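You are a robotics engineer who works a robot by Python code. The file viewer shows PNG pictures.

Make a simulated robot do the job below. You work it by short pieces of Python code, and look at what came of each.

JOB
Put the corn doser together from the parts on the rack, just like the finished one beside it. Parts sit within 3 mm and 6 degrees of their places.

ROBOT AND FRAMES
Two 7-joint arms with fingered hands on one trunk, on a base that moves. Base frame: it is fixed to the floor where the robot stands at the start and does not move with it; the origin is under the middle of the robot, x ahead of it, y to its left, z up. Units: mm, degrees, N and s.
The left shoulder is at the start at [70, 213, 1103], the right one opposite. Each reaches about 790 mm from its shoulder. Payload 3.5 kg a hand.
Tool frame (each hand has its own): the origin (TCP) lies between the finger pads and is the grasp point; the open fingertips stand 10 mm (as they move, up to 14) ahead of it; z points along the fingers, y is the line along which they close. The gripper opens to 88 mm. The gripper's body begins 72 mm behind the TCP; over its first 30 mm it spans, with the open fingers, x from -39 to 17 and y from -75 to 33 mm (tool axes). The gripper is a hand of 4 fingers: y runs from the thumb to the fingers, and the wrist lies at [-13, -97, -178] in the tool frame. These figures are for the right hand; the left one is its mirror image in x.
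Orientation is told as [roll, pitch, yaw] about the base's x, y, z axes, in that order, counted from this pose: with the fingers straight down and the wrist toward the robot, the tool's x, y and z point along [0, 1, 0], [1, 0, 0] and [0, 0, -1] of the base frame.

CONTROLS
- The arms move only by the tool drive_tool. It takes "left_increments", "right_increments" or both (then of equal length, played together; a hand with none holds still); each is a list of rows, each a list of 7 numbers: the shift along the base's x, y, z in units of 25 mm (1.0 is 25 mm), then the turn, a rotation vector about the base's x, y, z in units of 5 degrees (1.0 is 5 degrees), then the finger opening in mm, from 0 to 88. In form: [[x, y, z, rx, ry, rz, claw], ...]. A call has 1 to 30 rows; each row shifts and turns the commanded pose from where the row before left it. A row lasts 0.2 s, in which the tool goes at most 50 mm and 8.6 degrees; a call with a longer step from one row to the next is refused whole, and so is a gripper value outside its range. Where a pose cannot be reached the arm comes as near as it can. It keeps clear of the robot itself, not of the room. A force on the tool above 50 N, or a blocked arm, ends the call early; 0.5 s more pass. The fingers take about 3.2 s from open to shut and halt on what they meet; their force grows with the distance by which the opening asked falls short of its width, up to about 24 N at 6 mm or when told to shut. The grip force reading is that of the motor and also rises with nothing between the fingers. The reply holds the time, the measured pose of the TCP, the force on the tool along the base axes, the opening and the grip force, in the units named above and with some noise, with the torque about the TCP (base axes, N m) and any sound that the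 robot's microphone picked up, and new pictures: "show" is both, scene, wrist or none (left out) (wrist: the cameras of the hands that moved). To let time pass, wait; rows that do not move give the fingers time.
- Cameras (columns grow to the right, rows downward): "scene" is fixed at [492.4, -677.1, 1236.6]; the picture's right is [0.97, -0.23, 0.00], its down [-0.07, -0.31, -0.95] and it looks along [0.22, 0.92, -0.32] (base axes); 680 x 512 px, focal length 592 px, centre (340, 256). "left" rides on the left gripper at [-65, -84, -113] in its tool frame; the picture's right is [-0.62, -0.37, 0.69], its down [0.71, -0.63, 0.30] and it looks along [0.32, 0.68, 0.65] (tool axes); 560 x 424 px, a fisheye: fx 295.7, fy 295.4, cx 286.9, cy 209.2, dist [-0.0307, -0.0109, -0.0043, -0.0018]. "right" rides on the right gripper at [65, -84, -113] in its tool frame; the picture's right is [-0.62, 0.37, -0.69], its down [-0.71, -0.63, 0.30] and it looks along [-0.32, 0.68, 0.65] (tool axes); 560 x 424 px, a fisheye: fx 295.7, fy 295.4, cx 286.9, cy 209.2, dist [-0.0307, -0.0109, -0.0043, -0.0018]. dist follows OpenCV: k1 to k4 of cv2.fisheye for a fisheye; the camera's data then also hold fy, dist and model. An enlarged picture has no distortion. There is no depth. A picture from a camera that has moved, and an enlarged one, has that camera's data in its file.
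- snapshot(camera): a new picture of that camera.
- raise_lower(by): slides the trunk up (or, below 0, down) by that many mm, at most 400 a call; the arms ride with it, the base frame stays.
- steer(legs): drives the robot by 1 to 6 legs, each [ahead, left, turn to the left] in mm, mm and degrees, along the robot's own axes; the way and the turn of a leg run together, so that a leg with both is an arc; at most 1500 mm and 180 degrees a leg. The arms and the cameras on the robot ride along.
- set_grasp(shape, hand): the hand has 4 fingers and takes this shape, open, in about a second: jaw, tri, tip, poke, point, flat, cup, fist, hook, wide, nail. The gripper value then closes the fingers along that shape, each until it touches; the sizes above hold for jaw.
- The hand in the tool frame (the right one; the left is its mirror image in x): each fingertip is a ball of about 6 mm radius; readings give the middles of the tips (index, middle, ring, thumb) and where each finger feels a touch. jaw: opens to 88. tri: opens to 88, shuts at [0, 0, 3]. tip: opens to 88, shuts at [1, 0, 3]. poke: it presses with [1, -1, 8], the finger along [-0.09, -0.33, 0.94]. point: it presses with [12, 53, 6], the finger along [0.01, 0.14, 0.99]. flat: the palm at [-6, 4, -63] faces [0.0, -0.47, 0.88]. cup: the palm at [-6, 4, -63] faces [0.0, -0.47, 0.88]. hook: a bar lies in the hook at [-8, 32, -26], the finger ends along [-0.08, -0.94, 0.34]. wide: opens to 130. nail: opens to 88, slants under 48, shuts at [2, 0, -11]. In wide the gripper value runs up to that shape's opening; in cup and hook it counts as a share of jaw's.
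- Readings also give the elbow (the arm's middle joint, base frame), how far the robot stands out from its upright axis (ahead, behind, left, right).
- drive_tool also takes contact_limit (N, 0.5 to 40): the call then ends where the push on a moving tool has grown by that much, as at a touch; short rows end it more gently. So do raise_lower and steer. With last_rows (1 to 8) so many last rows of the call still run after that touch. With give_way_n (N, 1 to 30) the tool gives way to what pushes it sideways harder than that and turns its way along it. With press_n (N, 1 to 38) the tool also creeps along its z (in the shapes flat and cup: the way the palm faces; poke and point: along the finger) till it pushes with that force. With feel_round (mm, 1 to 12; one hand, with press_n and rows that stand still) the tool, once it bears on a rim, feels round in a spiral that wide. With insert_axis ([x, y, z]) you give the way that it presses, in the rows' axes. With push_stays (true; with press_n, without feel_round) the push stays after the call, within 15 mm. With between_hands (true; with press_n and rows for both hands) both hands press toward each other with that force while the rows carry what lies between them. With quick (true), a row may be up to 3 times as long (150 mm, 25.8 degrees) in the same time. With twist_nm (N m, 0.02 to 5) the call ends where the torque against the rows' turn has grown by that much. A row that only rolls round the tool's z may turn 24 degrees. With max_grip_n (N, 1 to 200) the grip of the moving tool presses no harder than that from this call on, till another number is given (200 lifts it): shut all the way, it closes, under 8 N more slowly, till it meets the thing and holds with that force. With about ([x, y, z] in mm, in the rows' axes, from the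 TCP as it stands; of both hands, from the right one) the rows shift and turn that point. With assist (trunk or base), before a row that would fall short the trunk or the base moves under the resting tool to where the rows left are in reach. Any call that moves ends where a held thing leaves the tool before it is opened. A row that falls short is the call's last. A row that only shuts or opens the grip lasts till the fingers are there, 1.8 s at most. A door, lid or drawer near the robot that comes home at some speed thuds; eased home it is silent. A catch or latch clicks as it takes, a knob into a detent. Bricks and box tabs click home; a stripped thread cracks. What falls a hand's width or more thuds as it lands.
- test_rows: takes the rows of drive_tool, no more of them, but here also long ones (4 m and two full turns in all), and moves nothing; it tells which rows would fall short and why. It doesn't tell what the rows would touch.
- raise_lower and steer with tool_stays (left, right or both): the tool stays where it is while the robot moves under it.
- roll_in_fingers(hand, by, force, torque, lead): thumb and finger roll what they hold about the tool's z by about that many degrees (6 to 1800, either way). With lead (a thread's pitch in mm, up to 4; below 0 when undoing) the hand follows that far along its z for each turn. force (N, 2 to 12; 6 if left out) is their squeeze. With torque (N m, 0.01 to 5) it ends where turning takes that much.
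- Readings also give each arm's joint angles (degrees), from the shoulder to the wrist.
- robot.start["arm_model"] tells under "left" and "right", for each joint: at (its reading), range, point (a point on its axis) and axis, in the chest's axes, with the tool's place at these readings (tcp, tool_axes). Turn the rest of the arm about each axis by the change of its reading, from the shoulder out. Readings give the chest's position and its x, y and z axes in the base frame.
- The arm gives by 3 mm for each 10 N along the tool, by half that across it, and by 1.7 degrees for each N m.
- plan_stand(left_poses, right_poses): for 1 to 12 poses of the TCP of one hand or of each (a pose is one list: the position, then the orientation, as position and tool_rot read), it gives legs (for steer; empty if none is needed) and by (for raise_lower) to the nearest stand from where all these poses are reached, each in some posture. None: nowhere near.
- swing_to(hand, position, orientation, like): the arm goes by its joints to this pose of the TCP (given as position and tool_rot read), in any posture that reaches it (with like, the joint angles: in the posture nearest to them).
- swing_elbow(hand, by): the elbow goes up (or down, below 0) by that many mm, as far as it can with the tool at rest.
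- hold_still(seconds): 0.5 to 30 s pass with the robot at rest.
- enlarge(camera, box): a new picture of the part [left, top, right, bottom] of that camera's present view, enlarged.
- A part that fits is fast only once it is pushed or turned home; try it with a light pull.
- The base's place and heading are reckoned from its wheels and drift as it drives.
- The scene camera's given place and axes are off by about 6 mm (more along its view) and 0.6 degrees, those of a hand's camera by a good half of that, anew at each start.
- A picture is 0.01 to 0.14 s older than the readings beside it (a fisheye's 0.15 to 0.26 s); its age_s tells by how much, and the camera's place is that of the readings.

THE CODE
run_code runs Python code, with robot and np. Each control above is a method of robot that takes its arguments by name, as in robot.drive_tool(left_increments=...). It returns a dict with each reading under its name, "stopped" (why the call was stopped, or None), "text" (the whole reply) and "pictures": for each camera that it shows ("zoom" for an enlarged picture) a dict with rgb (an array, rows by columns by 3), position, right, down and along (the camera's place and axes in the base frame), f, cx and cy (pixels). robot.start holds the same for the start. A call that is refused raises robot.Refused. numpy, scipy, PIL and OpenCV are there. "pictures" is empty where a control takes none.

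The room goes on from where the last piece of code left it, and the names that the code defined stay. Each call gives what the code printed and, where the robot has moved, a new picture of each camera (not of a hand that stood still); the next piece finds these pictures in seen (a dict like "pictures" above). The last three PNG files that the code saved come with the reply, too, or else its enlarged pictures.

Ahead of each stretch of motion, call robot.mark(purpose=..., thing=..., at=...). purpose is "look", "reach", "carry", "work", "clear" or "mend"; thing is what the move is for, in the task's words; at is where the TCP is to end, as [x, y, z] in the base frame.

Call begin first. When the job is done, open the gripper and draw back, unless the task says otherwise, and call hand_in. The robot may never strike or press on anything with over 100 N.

Request:
begin()

```text
The code runs in /workdir/runs/start0.
clock: 0.0
left_position: [547.1, 170.7, 1040.9]
left_tool_rot: [0.0, 0.1, 0.0]
left_wrist_force: [0.1, 0.7, -0.2]
left_moment: [0.03, 0.0, -0.02]
left_gripper_width: 87.9
left_grip_force: 0.1
left_shape: jaw
left_fingertips: [[-4.7, 48.2, 2.0], [9.2, 50.1, 3.3], [23.2, 50.4, -0.3], [0.8, -49.8, 1.0]]
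left_joint angles: [159.7, 4.4, 11.6, 106.8, 12.6, -16.2, -0.9]
left_elbow: [198.1, 230.2, 1366.4]
right_position: [467.0, -225.8, 1051.5]
right_tool_rot: [-0.1, 0.1, -0.1]
right_wrist_force: [-0.3, 0.3, -0.3]
right_moment: [0.0, 0.0, -0.02]
right_gripper_width: 87.4
right_grip_force: 0.1
right_shape: jaw
right_fingertips: [[5.0, 48.8, 1.8], [-9.1, 50.4, 2.9], [-22.7, 50.1, -0.6], [0.0, -50.4, 1.0]]
right_joint angles: [169.9, -19.0, -24.6, 124.2, -31.1, -12.0, 2.8]
right_elbow: [146.5, -129.0, 1376.0]
trunk travel left (down, up): [-666.0, 174.0]
robot x, y, heading: [-1.9, 2.8, -0.3]
stands out: [612.0, 265.0, 283.0, 283.0]
chest position: [3.2, 1.2, 1103.1]
chest axes: [[1.0, 0.0, -0.0026], [0.0, 1.0, -0.0001], [0.0026, 0.0001, 1.0]]
at 0 s; pictures: scene, right, left
```

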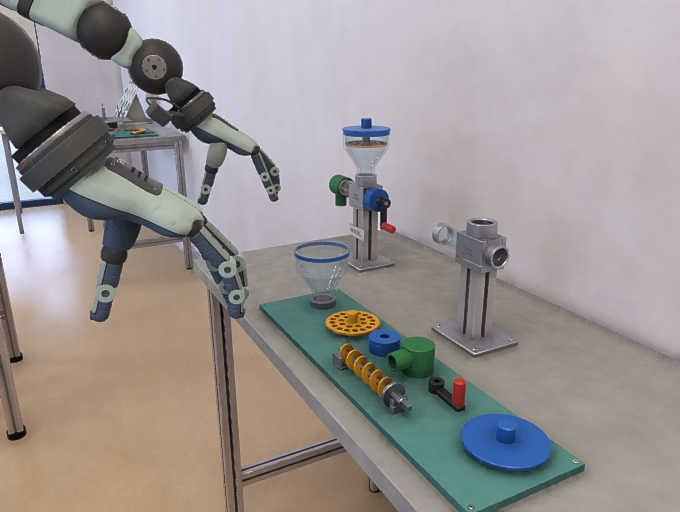

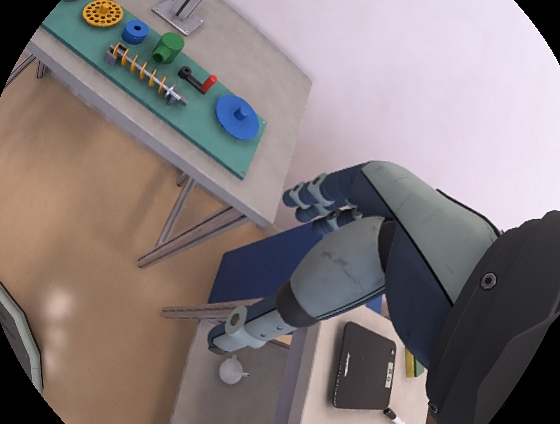

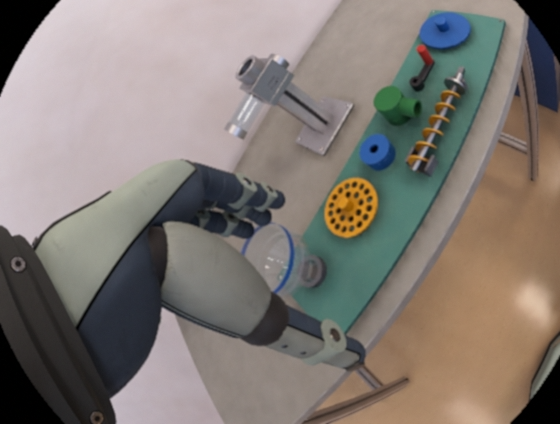

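```python
from PIL import Image
import cv2, json
print(robot.start.keys())
for k,v in robot.start.items():
    if k not in ('pictures','text'): print(k, v)
for k,v in robot.start['pictures'].items():
    print(k,{a:b for a,b in v.items() if a!='rgb'})
Z={}
def zoom(name,cam,box):
    r=robot.enlarge(camera=cam,box=box)
    p=r['pictures']['zoom']; Z[name]=p
    Image.fromarray(p['rgb']).save(name+'.png')
    print(name,p['rgb'].shape,{a:b for a,b in p.items() if a!='rgb'})
    return p
zoom('model','scene',[300,105,430,275])
zoom('body','scene',[410,200,540,365])
zoom('parts','scene',[310,295,480,425])
```

```text
dict_keys(['stopped', 'text', 'clock', 'left_position', 'left_tool_rot', 'left_wrist_force', 'left_moment', 'left_gripper_width', 'left_grip_force', 'left_shape', 'left_fingertips', 'left_joint angles', 'left_elbow', 'right_position', 'right_tool_rot', 'right_wrist_force', 'right_moment', 'right_gripper_width', 'right_grip_force', 'right_shape', 'right_fingertips', 'right_joint angles', 'right_elbow', 'trunk travel left (down, up)', 'robot x, y, heading', 'stands out', 'chest position', 'chest axes', 'pictures', 'arm_model'])
stopped None
clock 0.0
left_position [547.1, 170.7, 1040.9]
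left_tool_rot [0.0, 0.1, 0.0]
left_wrist_force [0.1, 0.7, -0.2]
left_moment [0.03, 0.0, -0.02]
left_gripper_width 87.9
left_grip_force 0.1
left_shape jaw
left_fingertips [[-4.7, 48.2, 2.0], [9.2, 50.1, 3.3], [23.2, 50.4, -0.3], [0.8, -49.8, 1.0]]
left_joint angles [159.7, 4.4, 11.6, 106.8, 12.6, -16.2, -0.9]
left_elbow [198.1, 230.2, 1366.4]
right_position [467.0, -225.8, 1051.5]
right_tool_rot [-0.1, 0.1, -0.1]
right_wrist_force [-0.3, 0.3, -0.3]
right_moment [0.0, 0.0, -0.02]
right_gripper_width 87.4
right_grip_force 0.1
right_shape jaw
right_fingertips [[5.0, 48.8, 1.8], [-9.1, 50.4, 2.9], [-22.7, 50.1, -0.6], [0.0, -50.4, 1.0]]
right_joint angles [169.9, -19.0, -24.6, 124.2, -31.1, -12.0, 2.8]
right_elbow [146.5, -129.0, 1376.0]
trunk travel left (down, up) [-666.0, 174.0]
robot x, y, heading [-1.9, 2.8, -0.3]
stands out [612.0, 265.0, 283.0, 283.0]
chest position [3.2, 1.2, 1103.1]
chest axes [[1.0, 0.0, -0.0026], [0.0, 1.0, -0.0001], [0.0026, 0.0001, 1.0]]
arm_model {'left': {'at': [159.74, 4.4, 11.61, 106.78, 12.63, -16.22, -0.93], 'range': [[-66.0, 170.0], [-23.0, 147.0], [-147.0, 147.0], [2.0, 144.0], [-84.0, 84.0], [-115.0, 115.0], [-172.0, 172.0]], 'point': [[67.1, 145.3, 0.4], [67.1, 212.7, 0.4], [97.5, 219.5, 83.2], [195.1, 229.6, 267.3], [386.6, 182.5, 162.2], [444.7, 182.9, 119.2], [478.0, 182.9, 75.4]], 'axis': [[0.0, -1.0, -0.0001], [-0.939, 0.0, 0.3439], [-0.3429, -0.0766, -0.9362], [0.1631, 0.9767, -0.1397], [0.5954, 0.0155, 0.8033], [0.0129, -0.9999, 0.0097], [-0.6051, -0.0001, 0.7962]], 'slides': [False, False, False, False, False, False, False], 'tcp': [542.3, 170.3, -58.2], 'tool_axes': [[0.0, 1.0, 0.0001], [1.0, 0.0, 0.0041], [0.0041, 0.0001, -1.0]]}, 'right': {'at': [169.91, -18.98, -24.58, 124.2, -31.15, -12.01, 2.8], 'range': [[-66.0, 170.0], [-23.0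, 147.0], [-147.0, 147.0], [2.0, 144.0], [-84.0, 84.0], [-115.0, 115.0], [-172.0, 172.0]], 'point': [[67.1, -145.5, 0.3], [67.1, -213.0, 0.3], [81.6, -184.3, 82.8], [141.9, -128.5, 274.5], [308.9, -239.7, 176.0], [363.6, -239.0, 128.8], [396.9, -239.0, 85.0]], 'axis': [[0.0, -1.0, -0.0001], [0.985, 0.0, -0.1727], [0.1633, 0.3251, 0.9315], [0.3586, 0.86, -0.363], [-0.6517, -0.0478, -0.7569], [0.0388, -0.9988, 0.0297], [0.6053, -0.0001, -0.796]], 'slides': [False, False, False, False, False, False, False], 'tcp': [461.3, -226.4, -48.6], 'tool_axes': [[0.0001, 1.0, -0.0001], [1.0, -0.0001, 0.0043], [0.0043, -0.0001, -1.0]]}}
scene {'position': array([ 492.4, -677.1, 1236.6]), 'right': array([ 0.9739, -0.2269,  0.    ]), 'down': array([-0.0721, -0.3096, -0.9481]), 'along': array([ 0.2151,  0.9234, -0.3179]), 'f': 591.9, 'cx': 340.0, 'cy': 256.0, 'age_s': 0.136}
right {'position': array([ 383.3, -162. , 1164.8]), 'right': array([ 0.3677, -0.6202,  0.6929]), 'down': array([-0.6305, -0.714 , -0.3045]), 'along': array([ 0.6837, -0.3249, -0.6535]), 'f': 295.7, 'cx': 286.9, 'cy': 209.2, 'fy': 295.4, 'dist': array([-0.0307, -0.0109, -0.0043, -0.0018]), 'model': 'fisheye', 'age_s': 0.189}
left {'position': array([ 463.2,  104.9, 1154.4]), 'right': array([-0.3695, -0.6195, -0.6927]), 'down': array([-0.6305,  0.7147, -0.3028]), 'along': array([ 0.6826,  0.3249, -0.6546]), 'f': 295.7, 'cx': 286.9, 'cy': 209.2, 'fy': 295.4, 'dist': array([-0.0307, -0.0109, -0.0043, -0.0018]), 'model': 'fisheye', 'age_s': 0.168}
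model (512, 680, 3) {'position': array([ 492.4, -677.1, 1236.6]), 'right': array([ 0.9739, -0.2269,  0.    ]), 'down': array([-0.0721, -0.3096, -0.9481]), 'along': array([ 0.2151,  0.9234, -0.3179]), 'f': 1782.5, 'cx': 264.7, 'cy': 454.8, 'age_s': 0.136}
body (512, 680, 3) {'position': array([ 492.4, -677.1, 1236.6]), 'right': array([ 0.9739, -0.2269,  0.    ]), 'down': array([-0.0721, -0.3096, -0.9481]), 'along': array([ 0.2151,  0.9234, -0.3179]), 'f': 1836.6, 'cx': -78.9, 'cy': 173.8, 'age_s': 0.136}
parts (512, 680, 3) {'position': array([ 492.4, -677.1, 1236.6]), 'right': array([ 0.9739, -0.2269,  0.    ]), 'down': array([-0.0721, -0.3096, -0.9481]), 'along': array([ 0.2151,  0.9234, -0.3179]), 'f': 2331.0, 'cx': 123.4, 'cy': -153.6, 'age_s': 0.136}
at 0 s; pictures: model.png, body.png, parts.png
```

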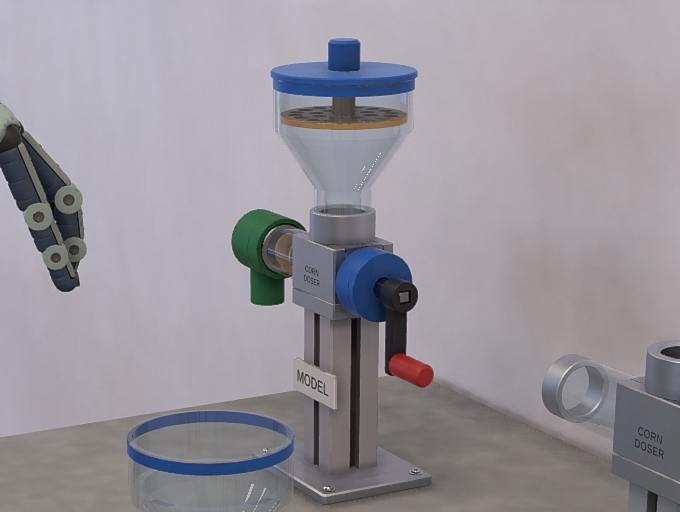

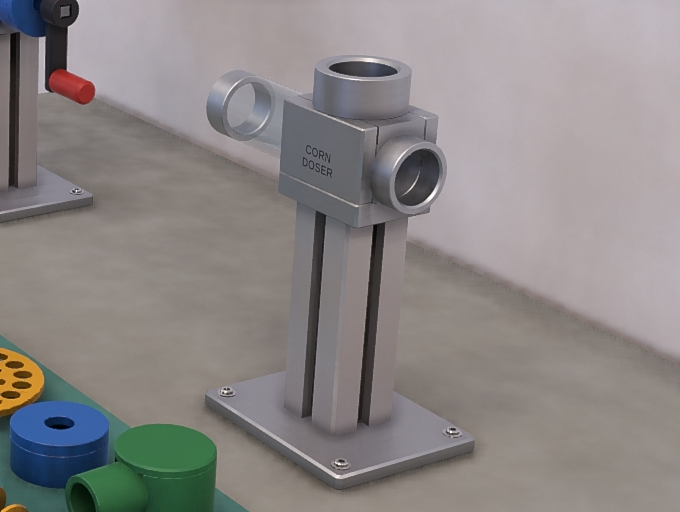

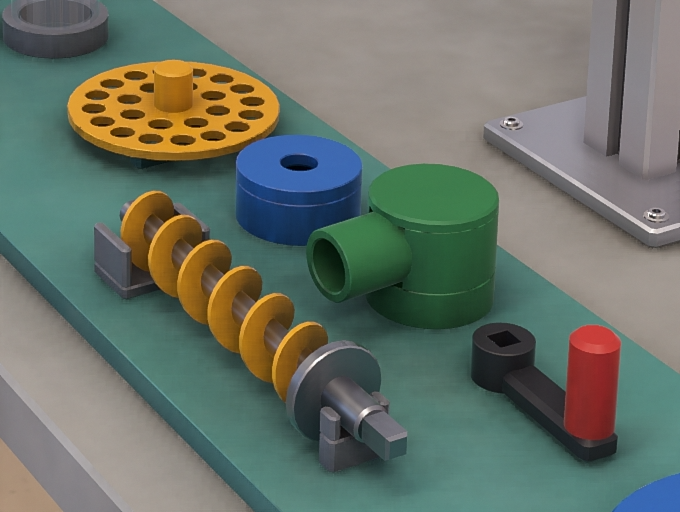

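```python
zoom('m1','scene',[315,160,415,240])
zoom('m2','scene',[320,110,415,185])
zoom('h1','scene',[275,230,385,320])
```

```text
m1 (512, 680, 3) {'position': array([ 492.4, -677.1, 1236.6]), 'right': array([ 0.9739, -0.2269,  0.    ]), 'down': array([-0.0721, -0.3096, -0.9481]), 'along': array([ 0.2151,  0.9234, -0.3179]), 'f': 3787.9, 'cx': 180.0, 'cy': 614.4, 'age_s': 0.136}
m2 (512, 680, 3) {'position': array([ 492.4, -677.1, 1236.6]), 'right': array([ 0.9739, -0.2269,  0.    ]), 'down': array([-0.0721, -0.3096, -0.9481]), 'along': array([ 0.2151,  0.9234, -0.3179]), 'f': 4040.4, 'cx': 152.3, 'cy': 996.7, 'age_s': 0.136}
h1 (512, 680, 3) {'position': array([ 492.4, -677.1, 1236.6]), 'right': array([ 0.9739, -0.2269,  0.    ]), 'down': array([-0.0721, -0.3096, -0.9481]), 'along': array([ 0.2151,  0.9234, -0.3179]), 'f': 3367.0, 'cx': 396.9, 'cy': 147.9, 'age_s': 0.136}
at 0 s; pictures: m1.png, m2.png, h1.png
```

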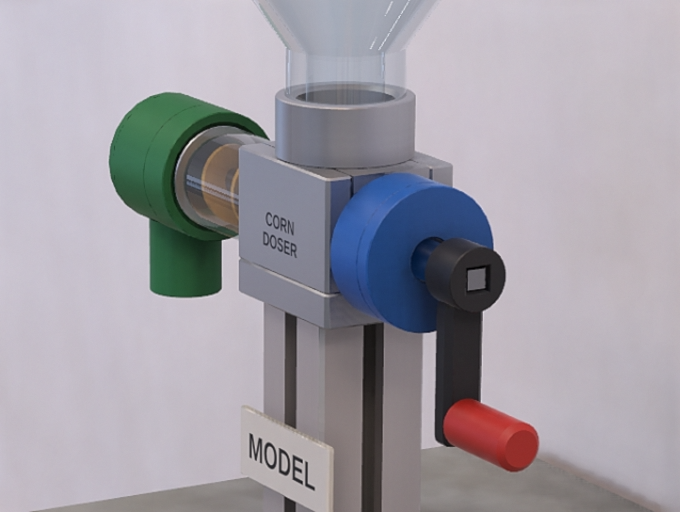

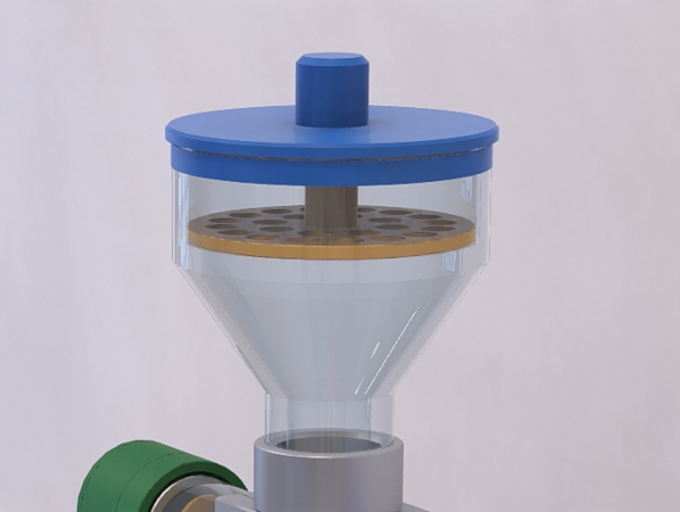

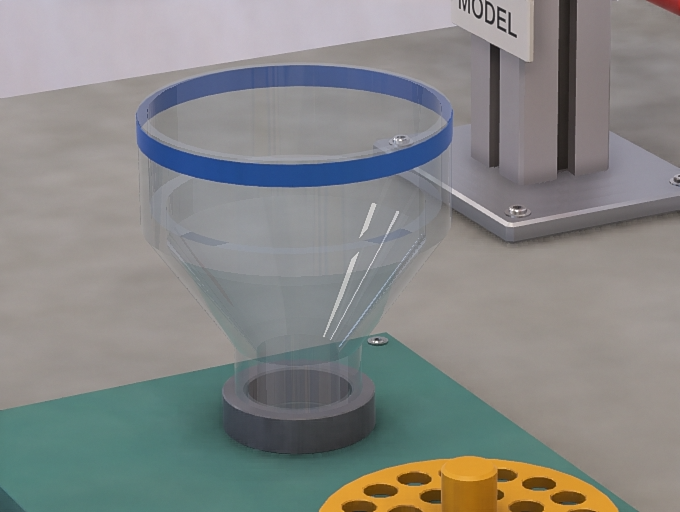

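```python
zoom('l1','left',[215,35,365,165])
zoom('l2','left',[345,35,495,185])
zoom('l3','left',[230,160,400,310])
```

```text
l1 (560, 560, 3) {'position': array([ 463.2,  104.9, 1154.4]), 'right': array([-0.3695, -0.6195, -0.6927]), 'down': array([-0.6305,  0.7147, -0.3028]), 'along': array([ 0.6826,  0.3249, -0.6546]), 'f': 928.5, 'cx': 267.6, 'cy': 676.3, 'age_s': 0.168}
l2 (560, 560, 3) {'position': array([ 463.2,  104.9, 1154.4]), 'right': array([-0.3695, -0.6195, -0.6927]), 'down': array([-0.6305,  0.7147, -0.3028]), 'along': array([ 0.6826,  0.3249, -0.6546]), 'f': 628.1, 'cx': -125.6, 'cy': 593.2, 'age_s': 0.168}
l3 (560, 560, 3) {'position': array([ 463.2,  104.9, 1154.4]), 'right': array([-0.3695, -0.6195, -0.6927]), 'down': array([-0.6305,  0.7147, -0.3028]), 'along': array([ 0.6826,  0.3249, -0.6546]), 'f': 890.3, 'cx': 181.7, 'cy': 190.3, 'age_s': 0.168}
at 0 s; pictures: l1.png, l2.png, l3.png
```

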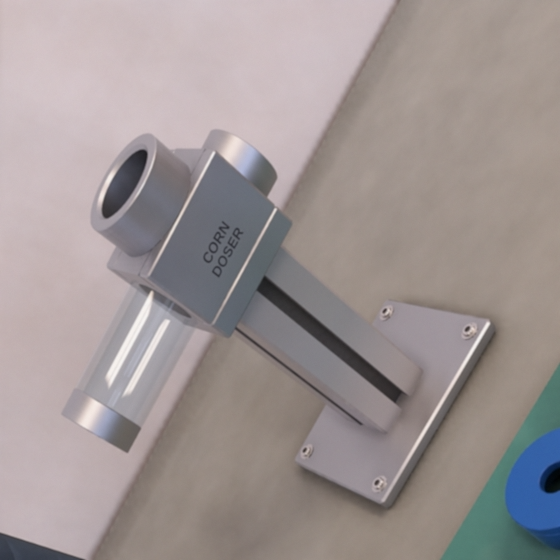

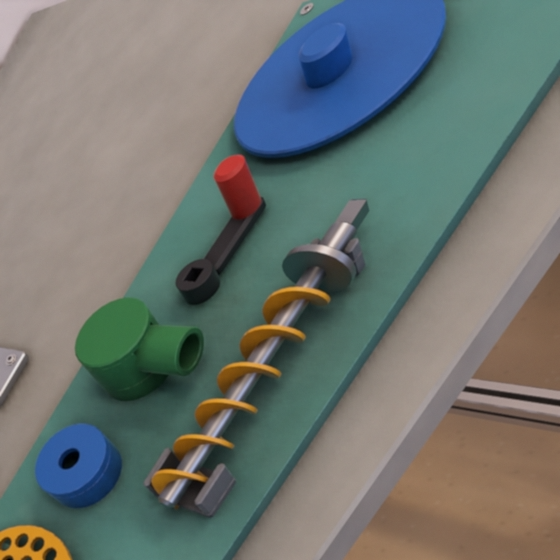

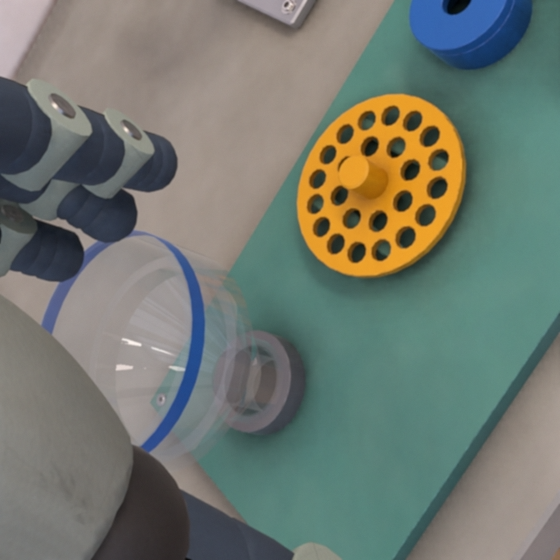

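```python
zoom('r1','right',[90,10,230,115])
zoom('r2','right',[170,60,290,185])
zoom('lid','scene',[440,395,600,512])
```

```text
r1 (560, 560, 3) {'position': array([ 383.3, -162. , 1164.8]), 'right': array([ 0.3677, -0.6202,  0.6929]), 'down': array([-0.6305, -0.714 , -0.3045]), 'along': array([ 0.6837, -0.3249, -0.6535]), 'f': 637.7, 'cx': 689.2, 'cy': 735.9, 'age_s': 0.189}
r2 (560, 560, 3) {'position': array([ 383.3, -162. , 1164.8]), 'right': array([ 0.3677, -0.6202,  0.6929]), 'down': array([-0.6305, -0.714 , -0.3045]), 'along': array([ 0.6837, -0.3249, -0.6535]), 'f': 1080.9, 'cx': 527.6, 'cy': 648.8, 'age_s': 0.189}
lid (512, 680, 3) {'position': array([ 492.4, -677.1, 1236.6]), 'right': array([ 0.9739, -0.2269,  0.    ]), 'down': array([-0.0721, -0.3096, -0.9481]), 'along': array([ 0.2151,  0.9234, -0.3179]), 'f': 2515.4, 'cx': -425.0, 'cy': -576.0, 'age_s': 0.136}
at 0 s; pictures: r1.png, r2.png, lid.png
```

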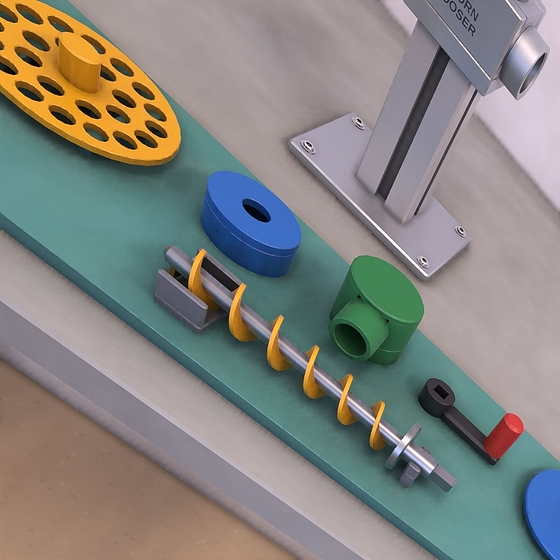

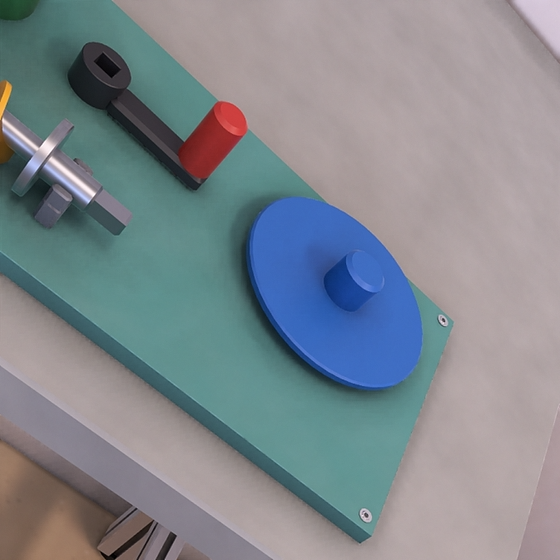

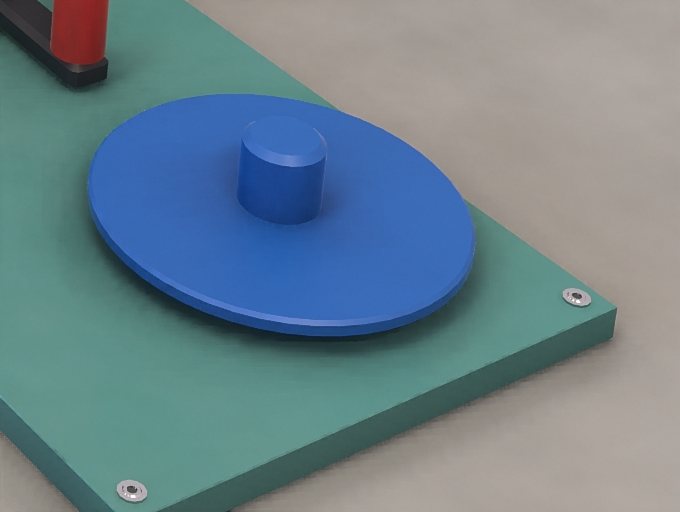

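```python
np.set_printoptions(precision=2,suppress=True)
def ray(p,u,v):
    if p.get('model')=='fisheye':
        K=np.array([[p['f'],0,p['cx']],[0,p['fy'],p['cy']],[0,0,1]])
        x,y=cv2.fisheye.undistortPoints(np.array([[[u,v]]],float),K,np.array(p['dist'],float))[0,0]
    else:
        x,y=(u-p['cx'])/p['f'],(v-p['cy'])/p['f']
    d=x*np.array(p['right'])+y*np.array(p['down'])+np.array(p['along'])
    return np.array(p['position'],float),d/np.linalg.norm(d)
def tri(*obs):
    A=np.zeros((3,3));b=np.zeros(3);rs=[]
    for n,u,v in obs:
        o,d=ray(Z[n],u,v);rs.append((o,d))
        M=np.eye(3)-np.outer(d,d);A+=M;b+=M@o
    X=np.linalg.solve(A,b)
    return X,[round(float(np.linalg.norm(np.cross(X-o,d))),1) for o,d in rs]
pts={
'capHole':[('parts',299,162),('l2',69,458),('r1',256,210)],
'crankHole':[('parts',504,338),('l2',194,274),('r2',106,65)],
'crankTop':[('parts',595,335),('l2',230,167),('r2',231,117)],
'spoutTop':[('parts',434,193),('l2',113,333),('r1',388,288)],
'spoutMouth':[('parts',326,265),('l2',190,351),('r1',350,340)],
'lidKnob':[('lid',283,137),('l2',323,40),('r2',366,269)],
'sieveKnob':[('parts',173,68),('l3',354,171),('r1',80,47)],
'screwFL':[('body',227,391),('l1',379,484),('r1',309,146)],
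'screwFR':[('body',341,463),('l1',470,330),('r1',424,262)],
'screwBR':[('body',453,431),('l1',387,313),('r1',461,231)],
'rackBR':[('lid',577,296),('l2',307,9),('r2',443,320)],
'rackFR':[('lid',132,490),('r2',366,515)],
'bodyTop':[('body',363,67),('l1',124,183)],
'bodyMouth':[('body',417,177),('r1',535,62)],
'rackBL':[('h1',377,341),('l3',161,399)],
'augEnd':[('parts',398,446),('l2',358,204),('r2',125,224)],
}
for k,v in pts.items(): print(k,*tri(*v))
```

```text
capHole [741.78  96.28 836.72] [0.5, 0.5, 0.7]
crankHole [774.66 -29.15 828.23] [0.9, 1.0, 1.6]
crankTop [784.68 -75.7  854.3 ] [1.4, 1.5, 2.2]
spoutTop [768.96  27.16 854.52] [1.4, 1.3, 0.8]
spoutMouth [725.56  12.18 840.27] [0.4, 0.2, 0.4]
lidKnob [ 806.99 -156.1   842.05] [1.7, 2.7, 3.5]
sieveKnob [713.52 179.42 842.53] [1.0, 1.5, 2.1]
screwFL [854.11 156.3  812.66] [1.7, 1.3, 1.4]
screwFR [877.29  67.09 812.52] [1.7, 0.6, 1.1]
screwBR [947.88  86.18 811.91] [2.4, 1.0, 1.5]
rackBR [ 870.38 -199.7   812.52] [1.8, 2.9, 3.9]
rackFR [ 732.43 -233.56  807.57] [1.4, 1.4]
bodyTop [900.62 121.72 998.54] [1.4, 1.4]
bodyMouth [913.22  81.56 955.12] [0.1, 0.1]
rackBL [723.63 347.36 815.59] [0.8, 0.8]
augEnd [717.36 -85.53 831.49] [1.4, 1.4, 2.1]
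at 0 s; pictures: none, as the robot has not moved
```

```python
def zoomq(name,cam,box):
    r=robot.enlarge(camera=cam,box=[float(b) for b in box])
    p=r['pictures']['zoom']; Z[name]=p; p['cam']=cam
    return p
def proj(p,X):
    X=np.atleast_2d(X)-np.array(p['position'])
    c=np.stack([X@np.array(p['right']),X@np.array(p['down']),X@np.array(p['along'])],1)
    if p.get('model')=='fisheye':
        r=np.hypot(c[:,0],c[:,1]);th=np.arctan2(r,c[:,2]);k=p['dist']
        td=th*(1+k[0]*th**2+k[1]*th**4+k[2]*th**6+k[3]*th**8)
        s=td/np.maximum(r,1e-9)
        return np.stack([p['f']*c[:,0]*s+p['cx'],p['fy']*c[:,1]*s+p['cy']],1)
    return np.stack([p['f']*c[:,0]/c[:,2]+p['cx'],p['f']*c[:,1]/c[:,2]+p['cy']],1)
def sz(name,u,v,w=112):
    h=w*512/680
    return zoomq(name,'scene',[round(u-w/2),round(v-h/2),round(u+w/2),round(v+h/2)])
def save(name,s=1.0):
    im=Z[name]['rgb']
    if s!=1: im=cv2.resize(im,None,fx=s,fy=s,interpolation=cv2.INTER_CUBIC)
    Image.fromarray(im).save(name+'.png')
sz('s_body',472,243);sz('s_aug',372,380);sz('s_crank',430,378);sz('s_cap',392,350);sz('s_base',476,330);sz('s_sieve',350,318)
sz('s_mbase',365,255)
for n in ['s_body','s_aug','s_crank']: save(n,2)
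```

```text
at 0 s; pictures: s_body.png, s_aug.png, s_crank.png
```

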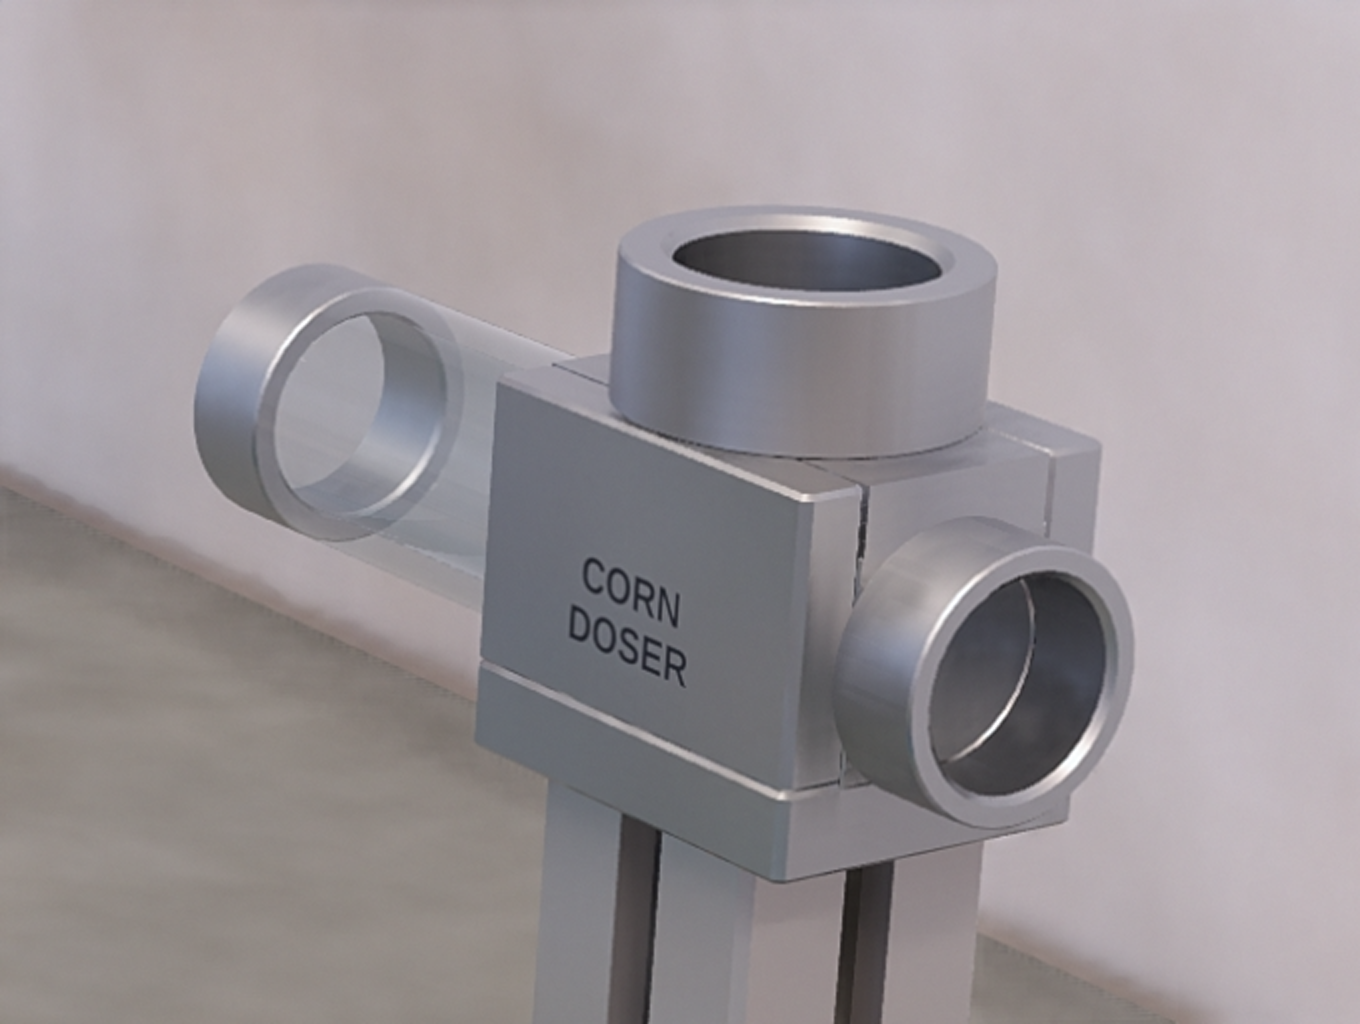

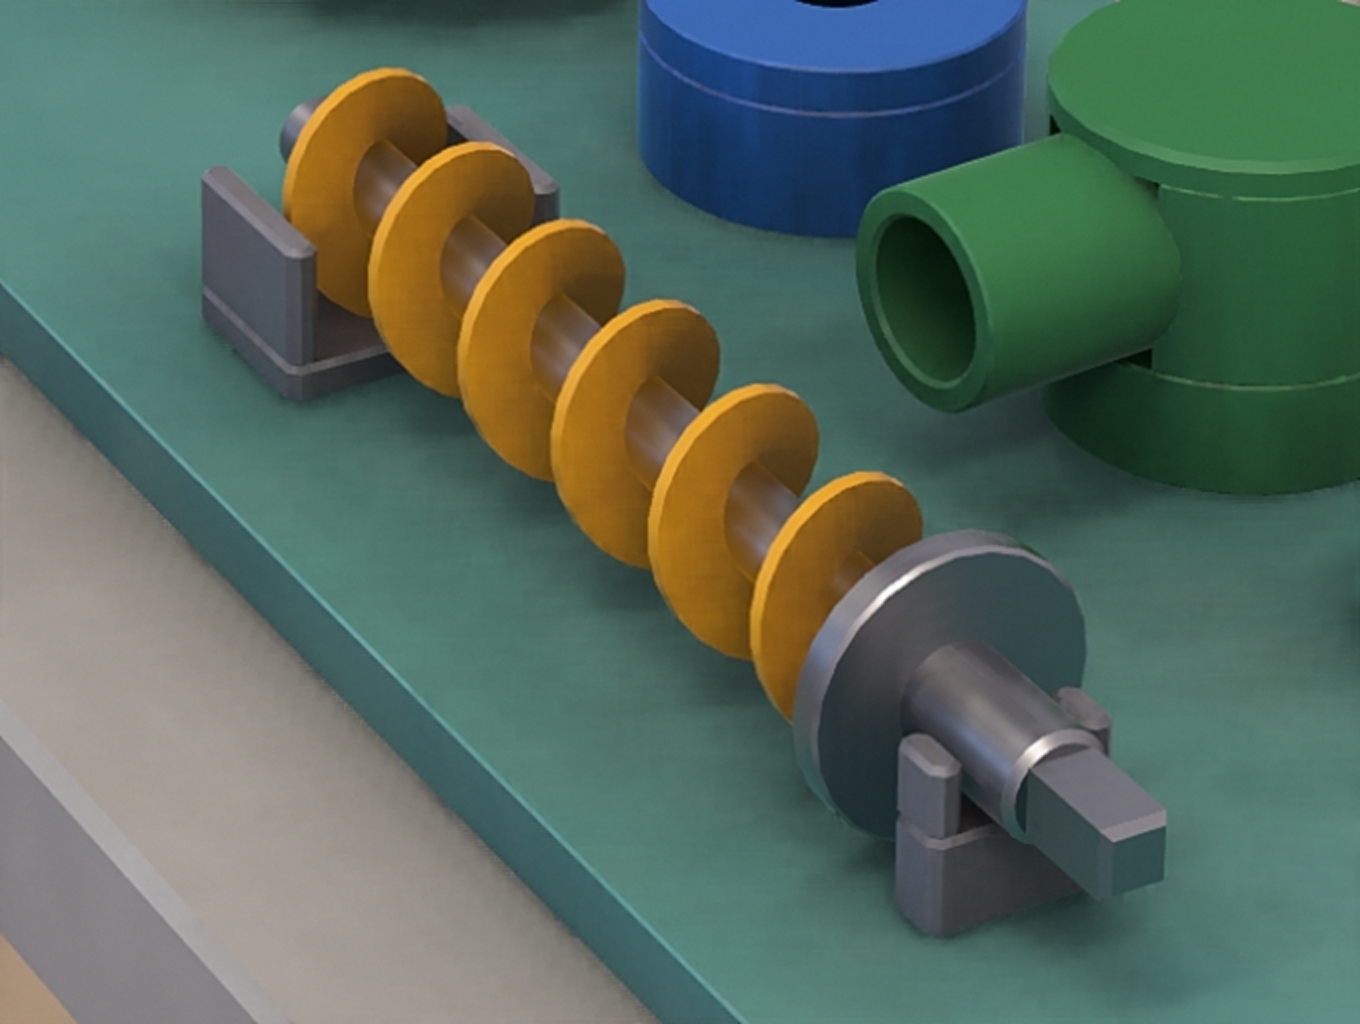

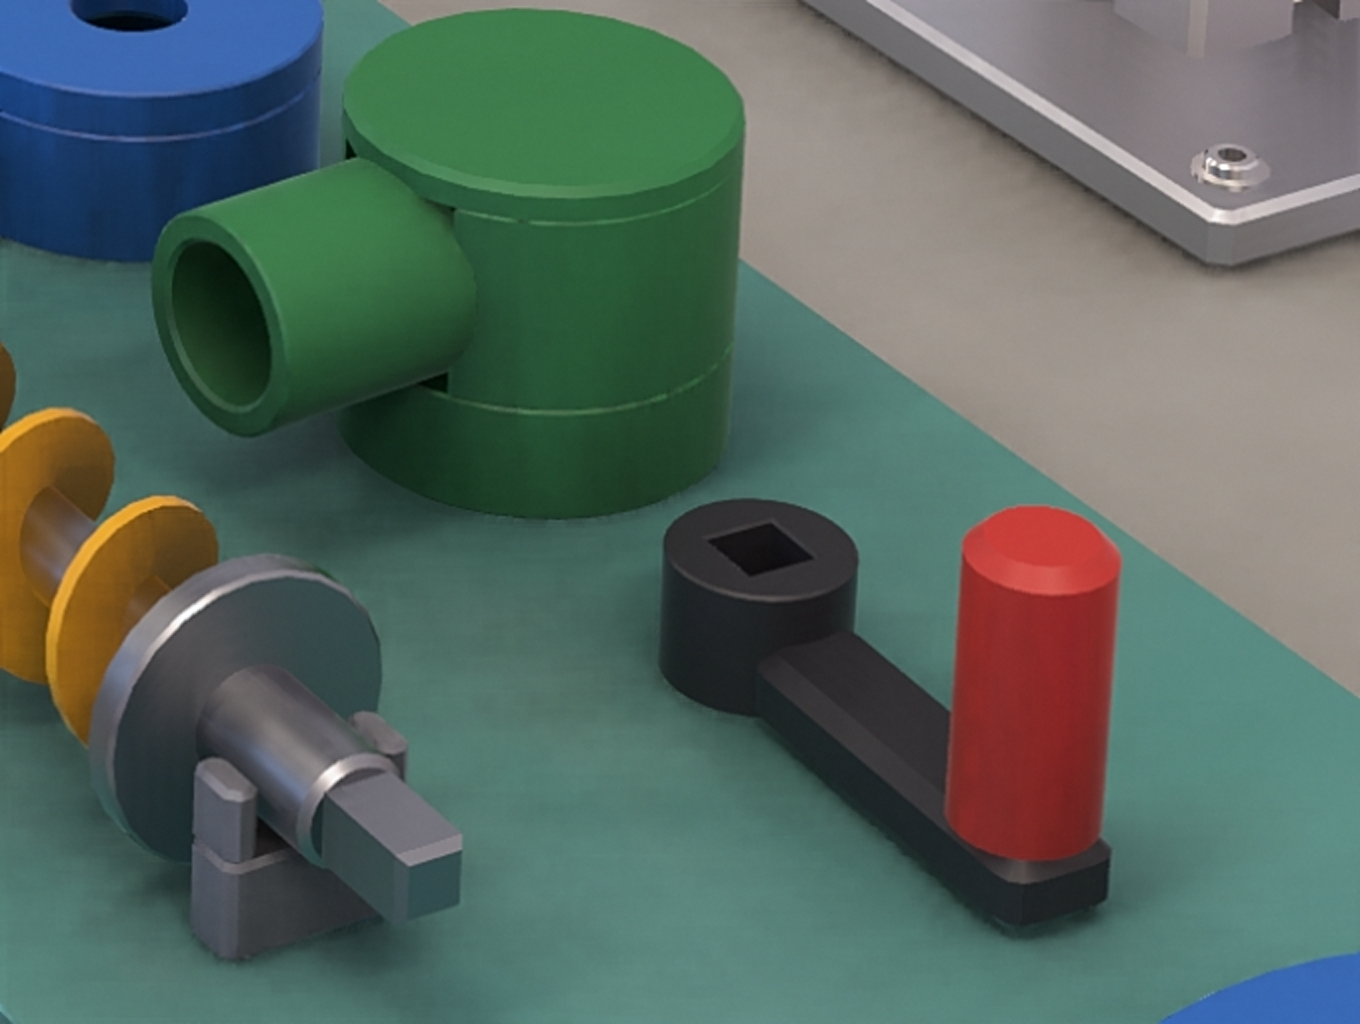

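```python
def hz(name,cam,X,w=90):
    p=robot.snapshot(camera=cam)['pictures'][cam]
    u,v=proj(p,np.array(X,float))[0]
    if cam=='scene': return sz(name,u,v,w if w!=90 else 112)
    u=np.clip(u,w/2,560-w/2);v=np.clip(v,w/2,424-w/2)
    return zoomq(name,cam,[round(u-w/2),round(v-w/2),round(u+w/2),round(v+w/2)])
hz('l_body','left',[895,140,965],92);hz('l_base','left',[900,120,812],70);hz('l_aug','left',[745,-55,830],64)
hz('r_aug','right',[745,-55,830],64);hz('r_base','right',[900,120,812],64);hz('r_tip','right',[715,70,830],64);hz('l_tip','left',[715,70,830],90)
hz('r_lid','right',[805,-200,812],80);hz('l_lid','left',[805,-200,812],80)
for n in ['l_body','l_base','l_aug']: save(n,2)
```

```text
at 0 s; pictures: l_body.png, l_base.png, l_aug.png
```

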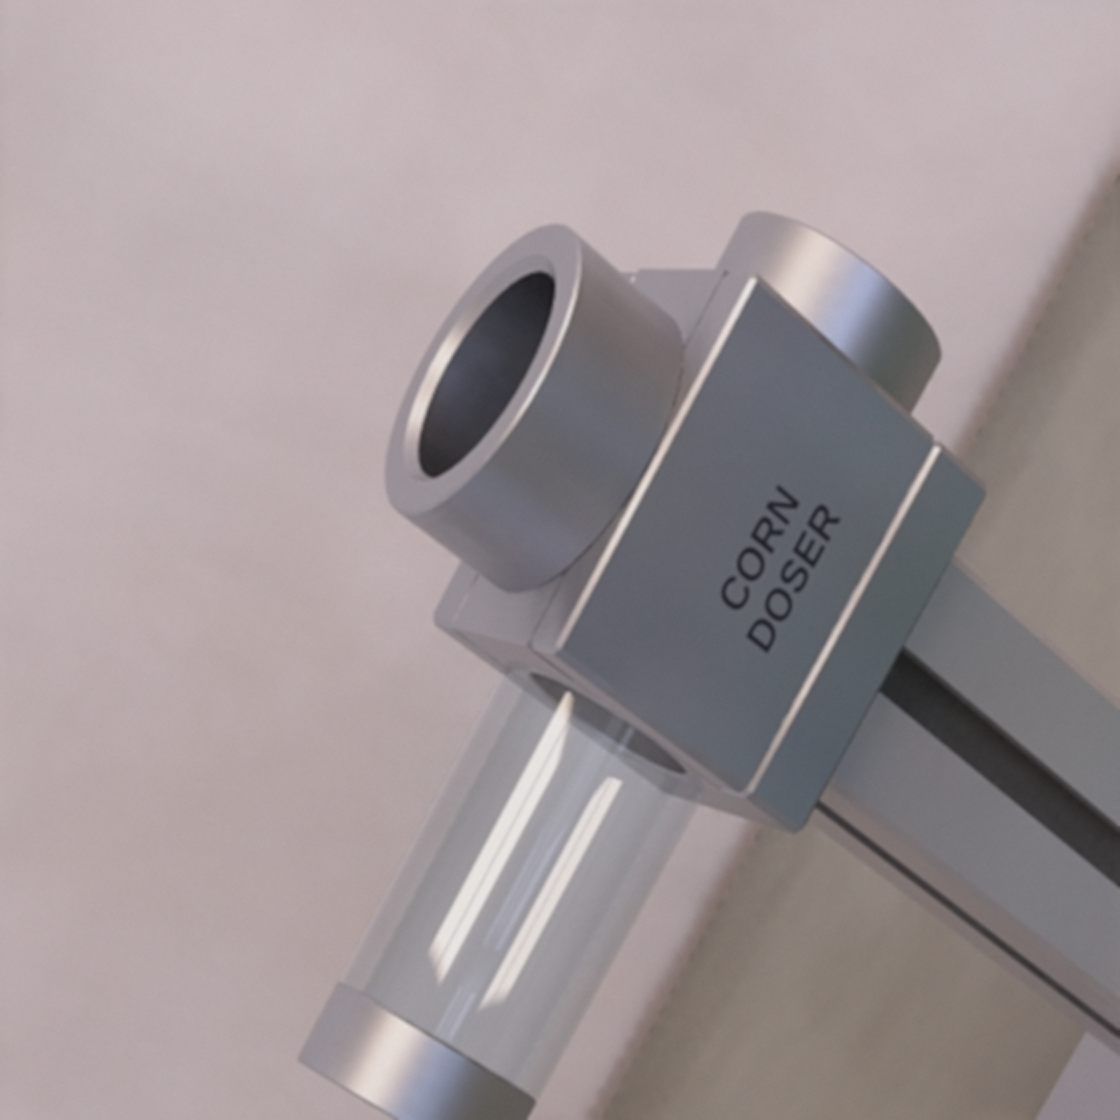

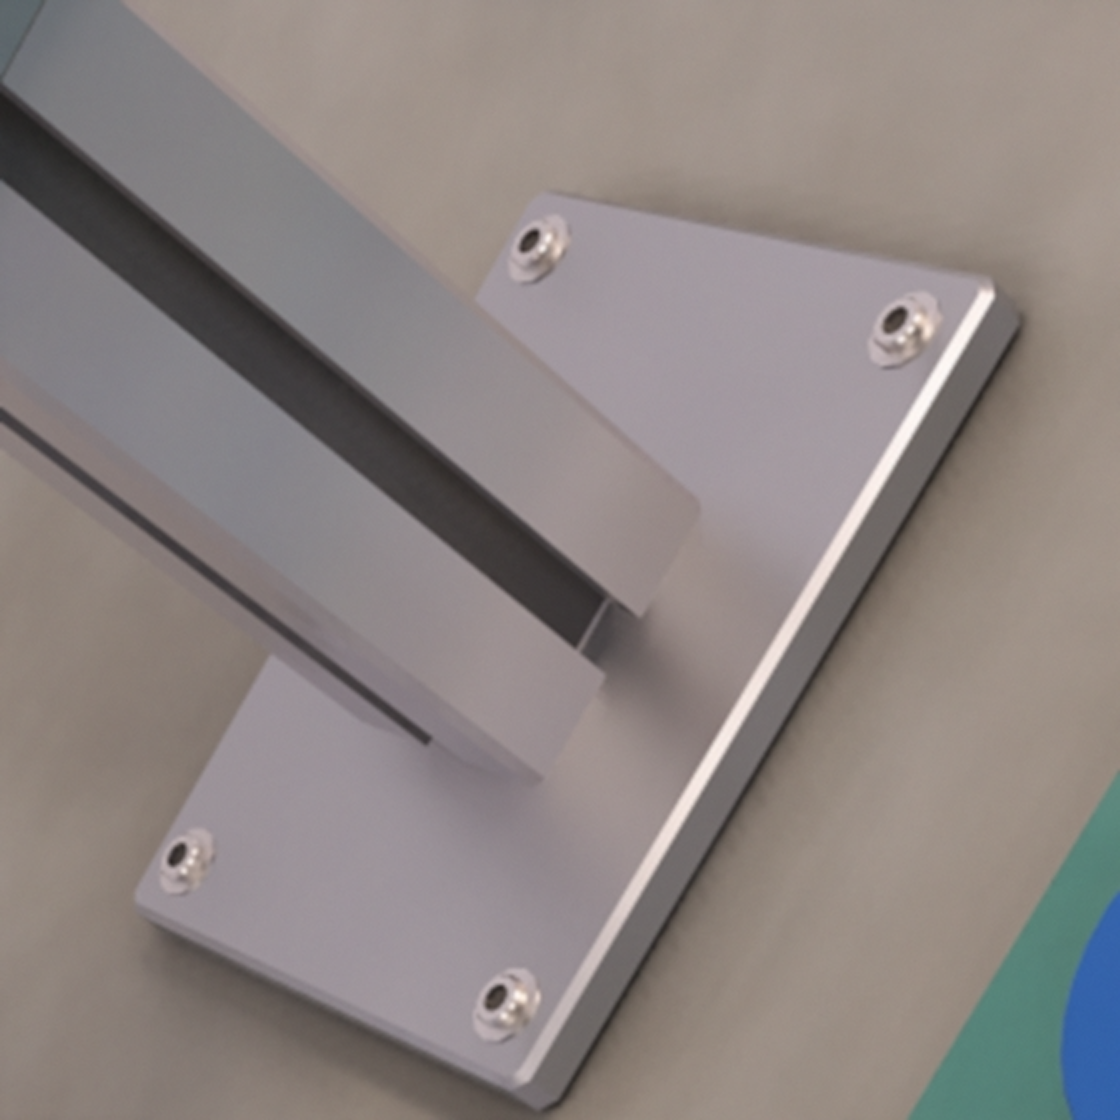

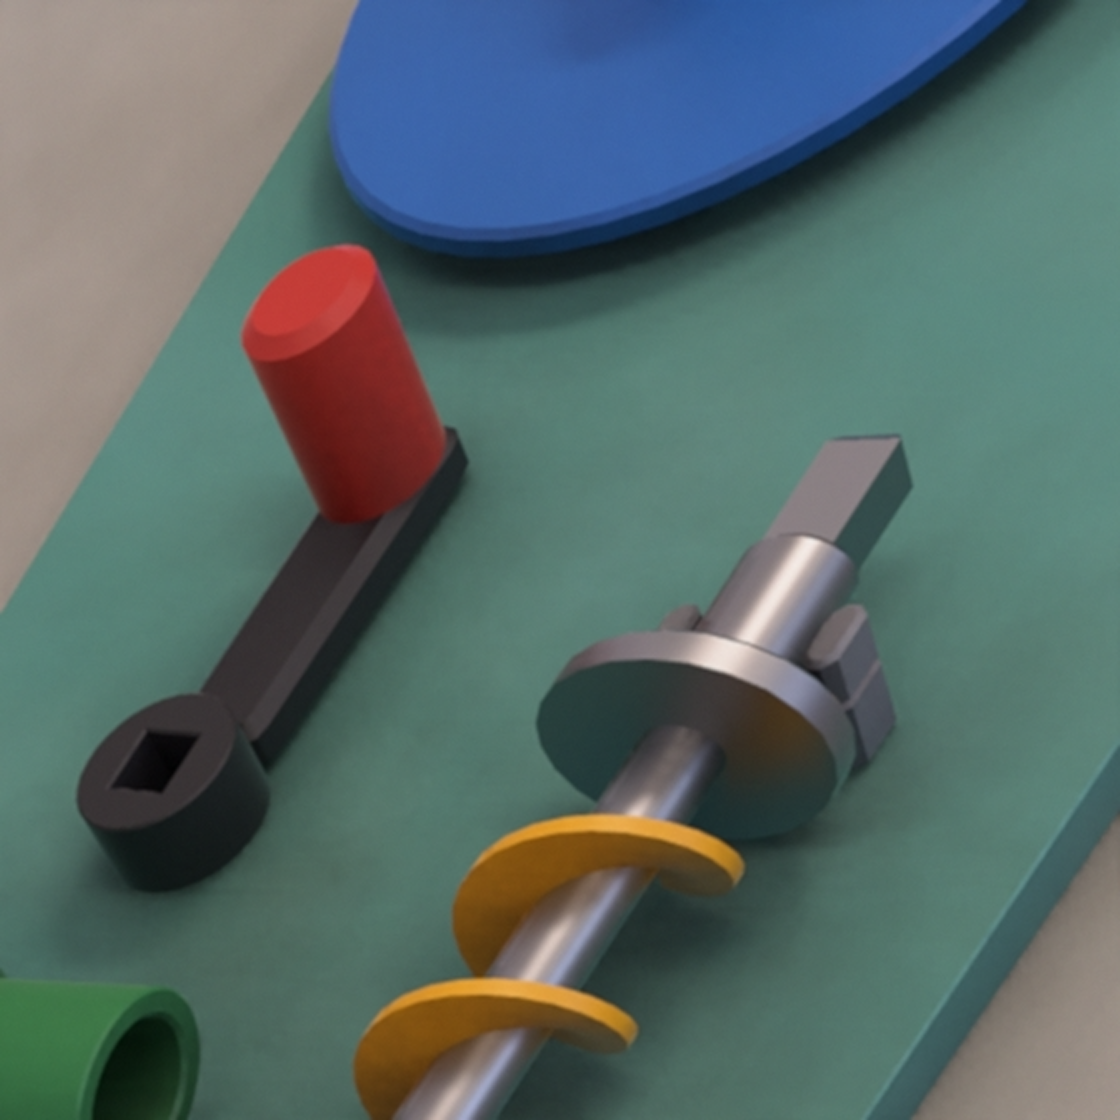

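```python
for n in ['r_aug','r_base','r_tip']: save(n,2)
```

```text
at 0 s; pictures: r_aug.png, r_base.png, r_tip.png
```

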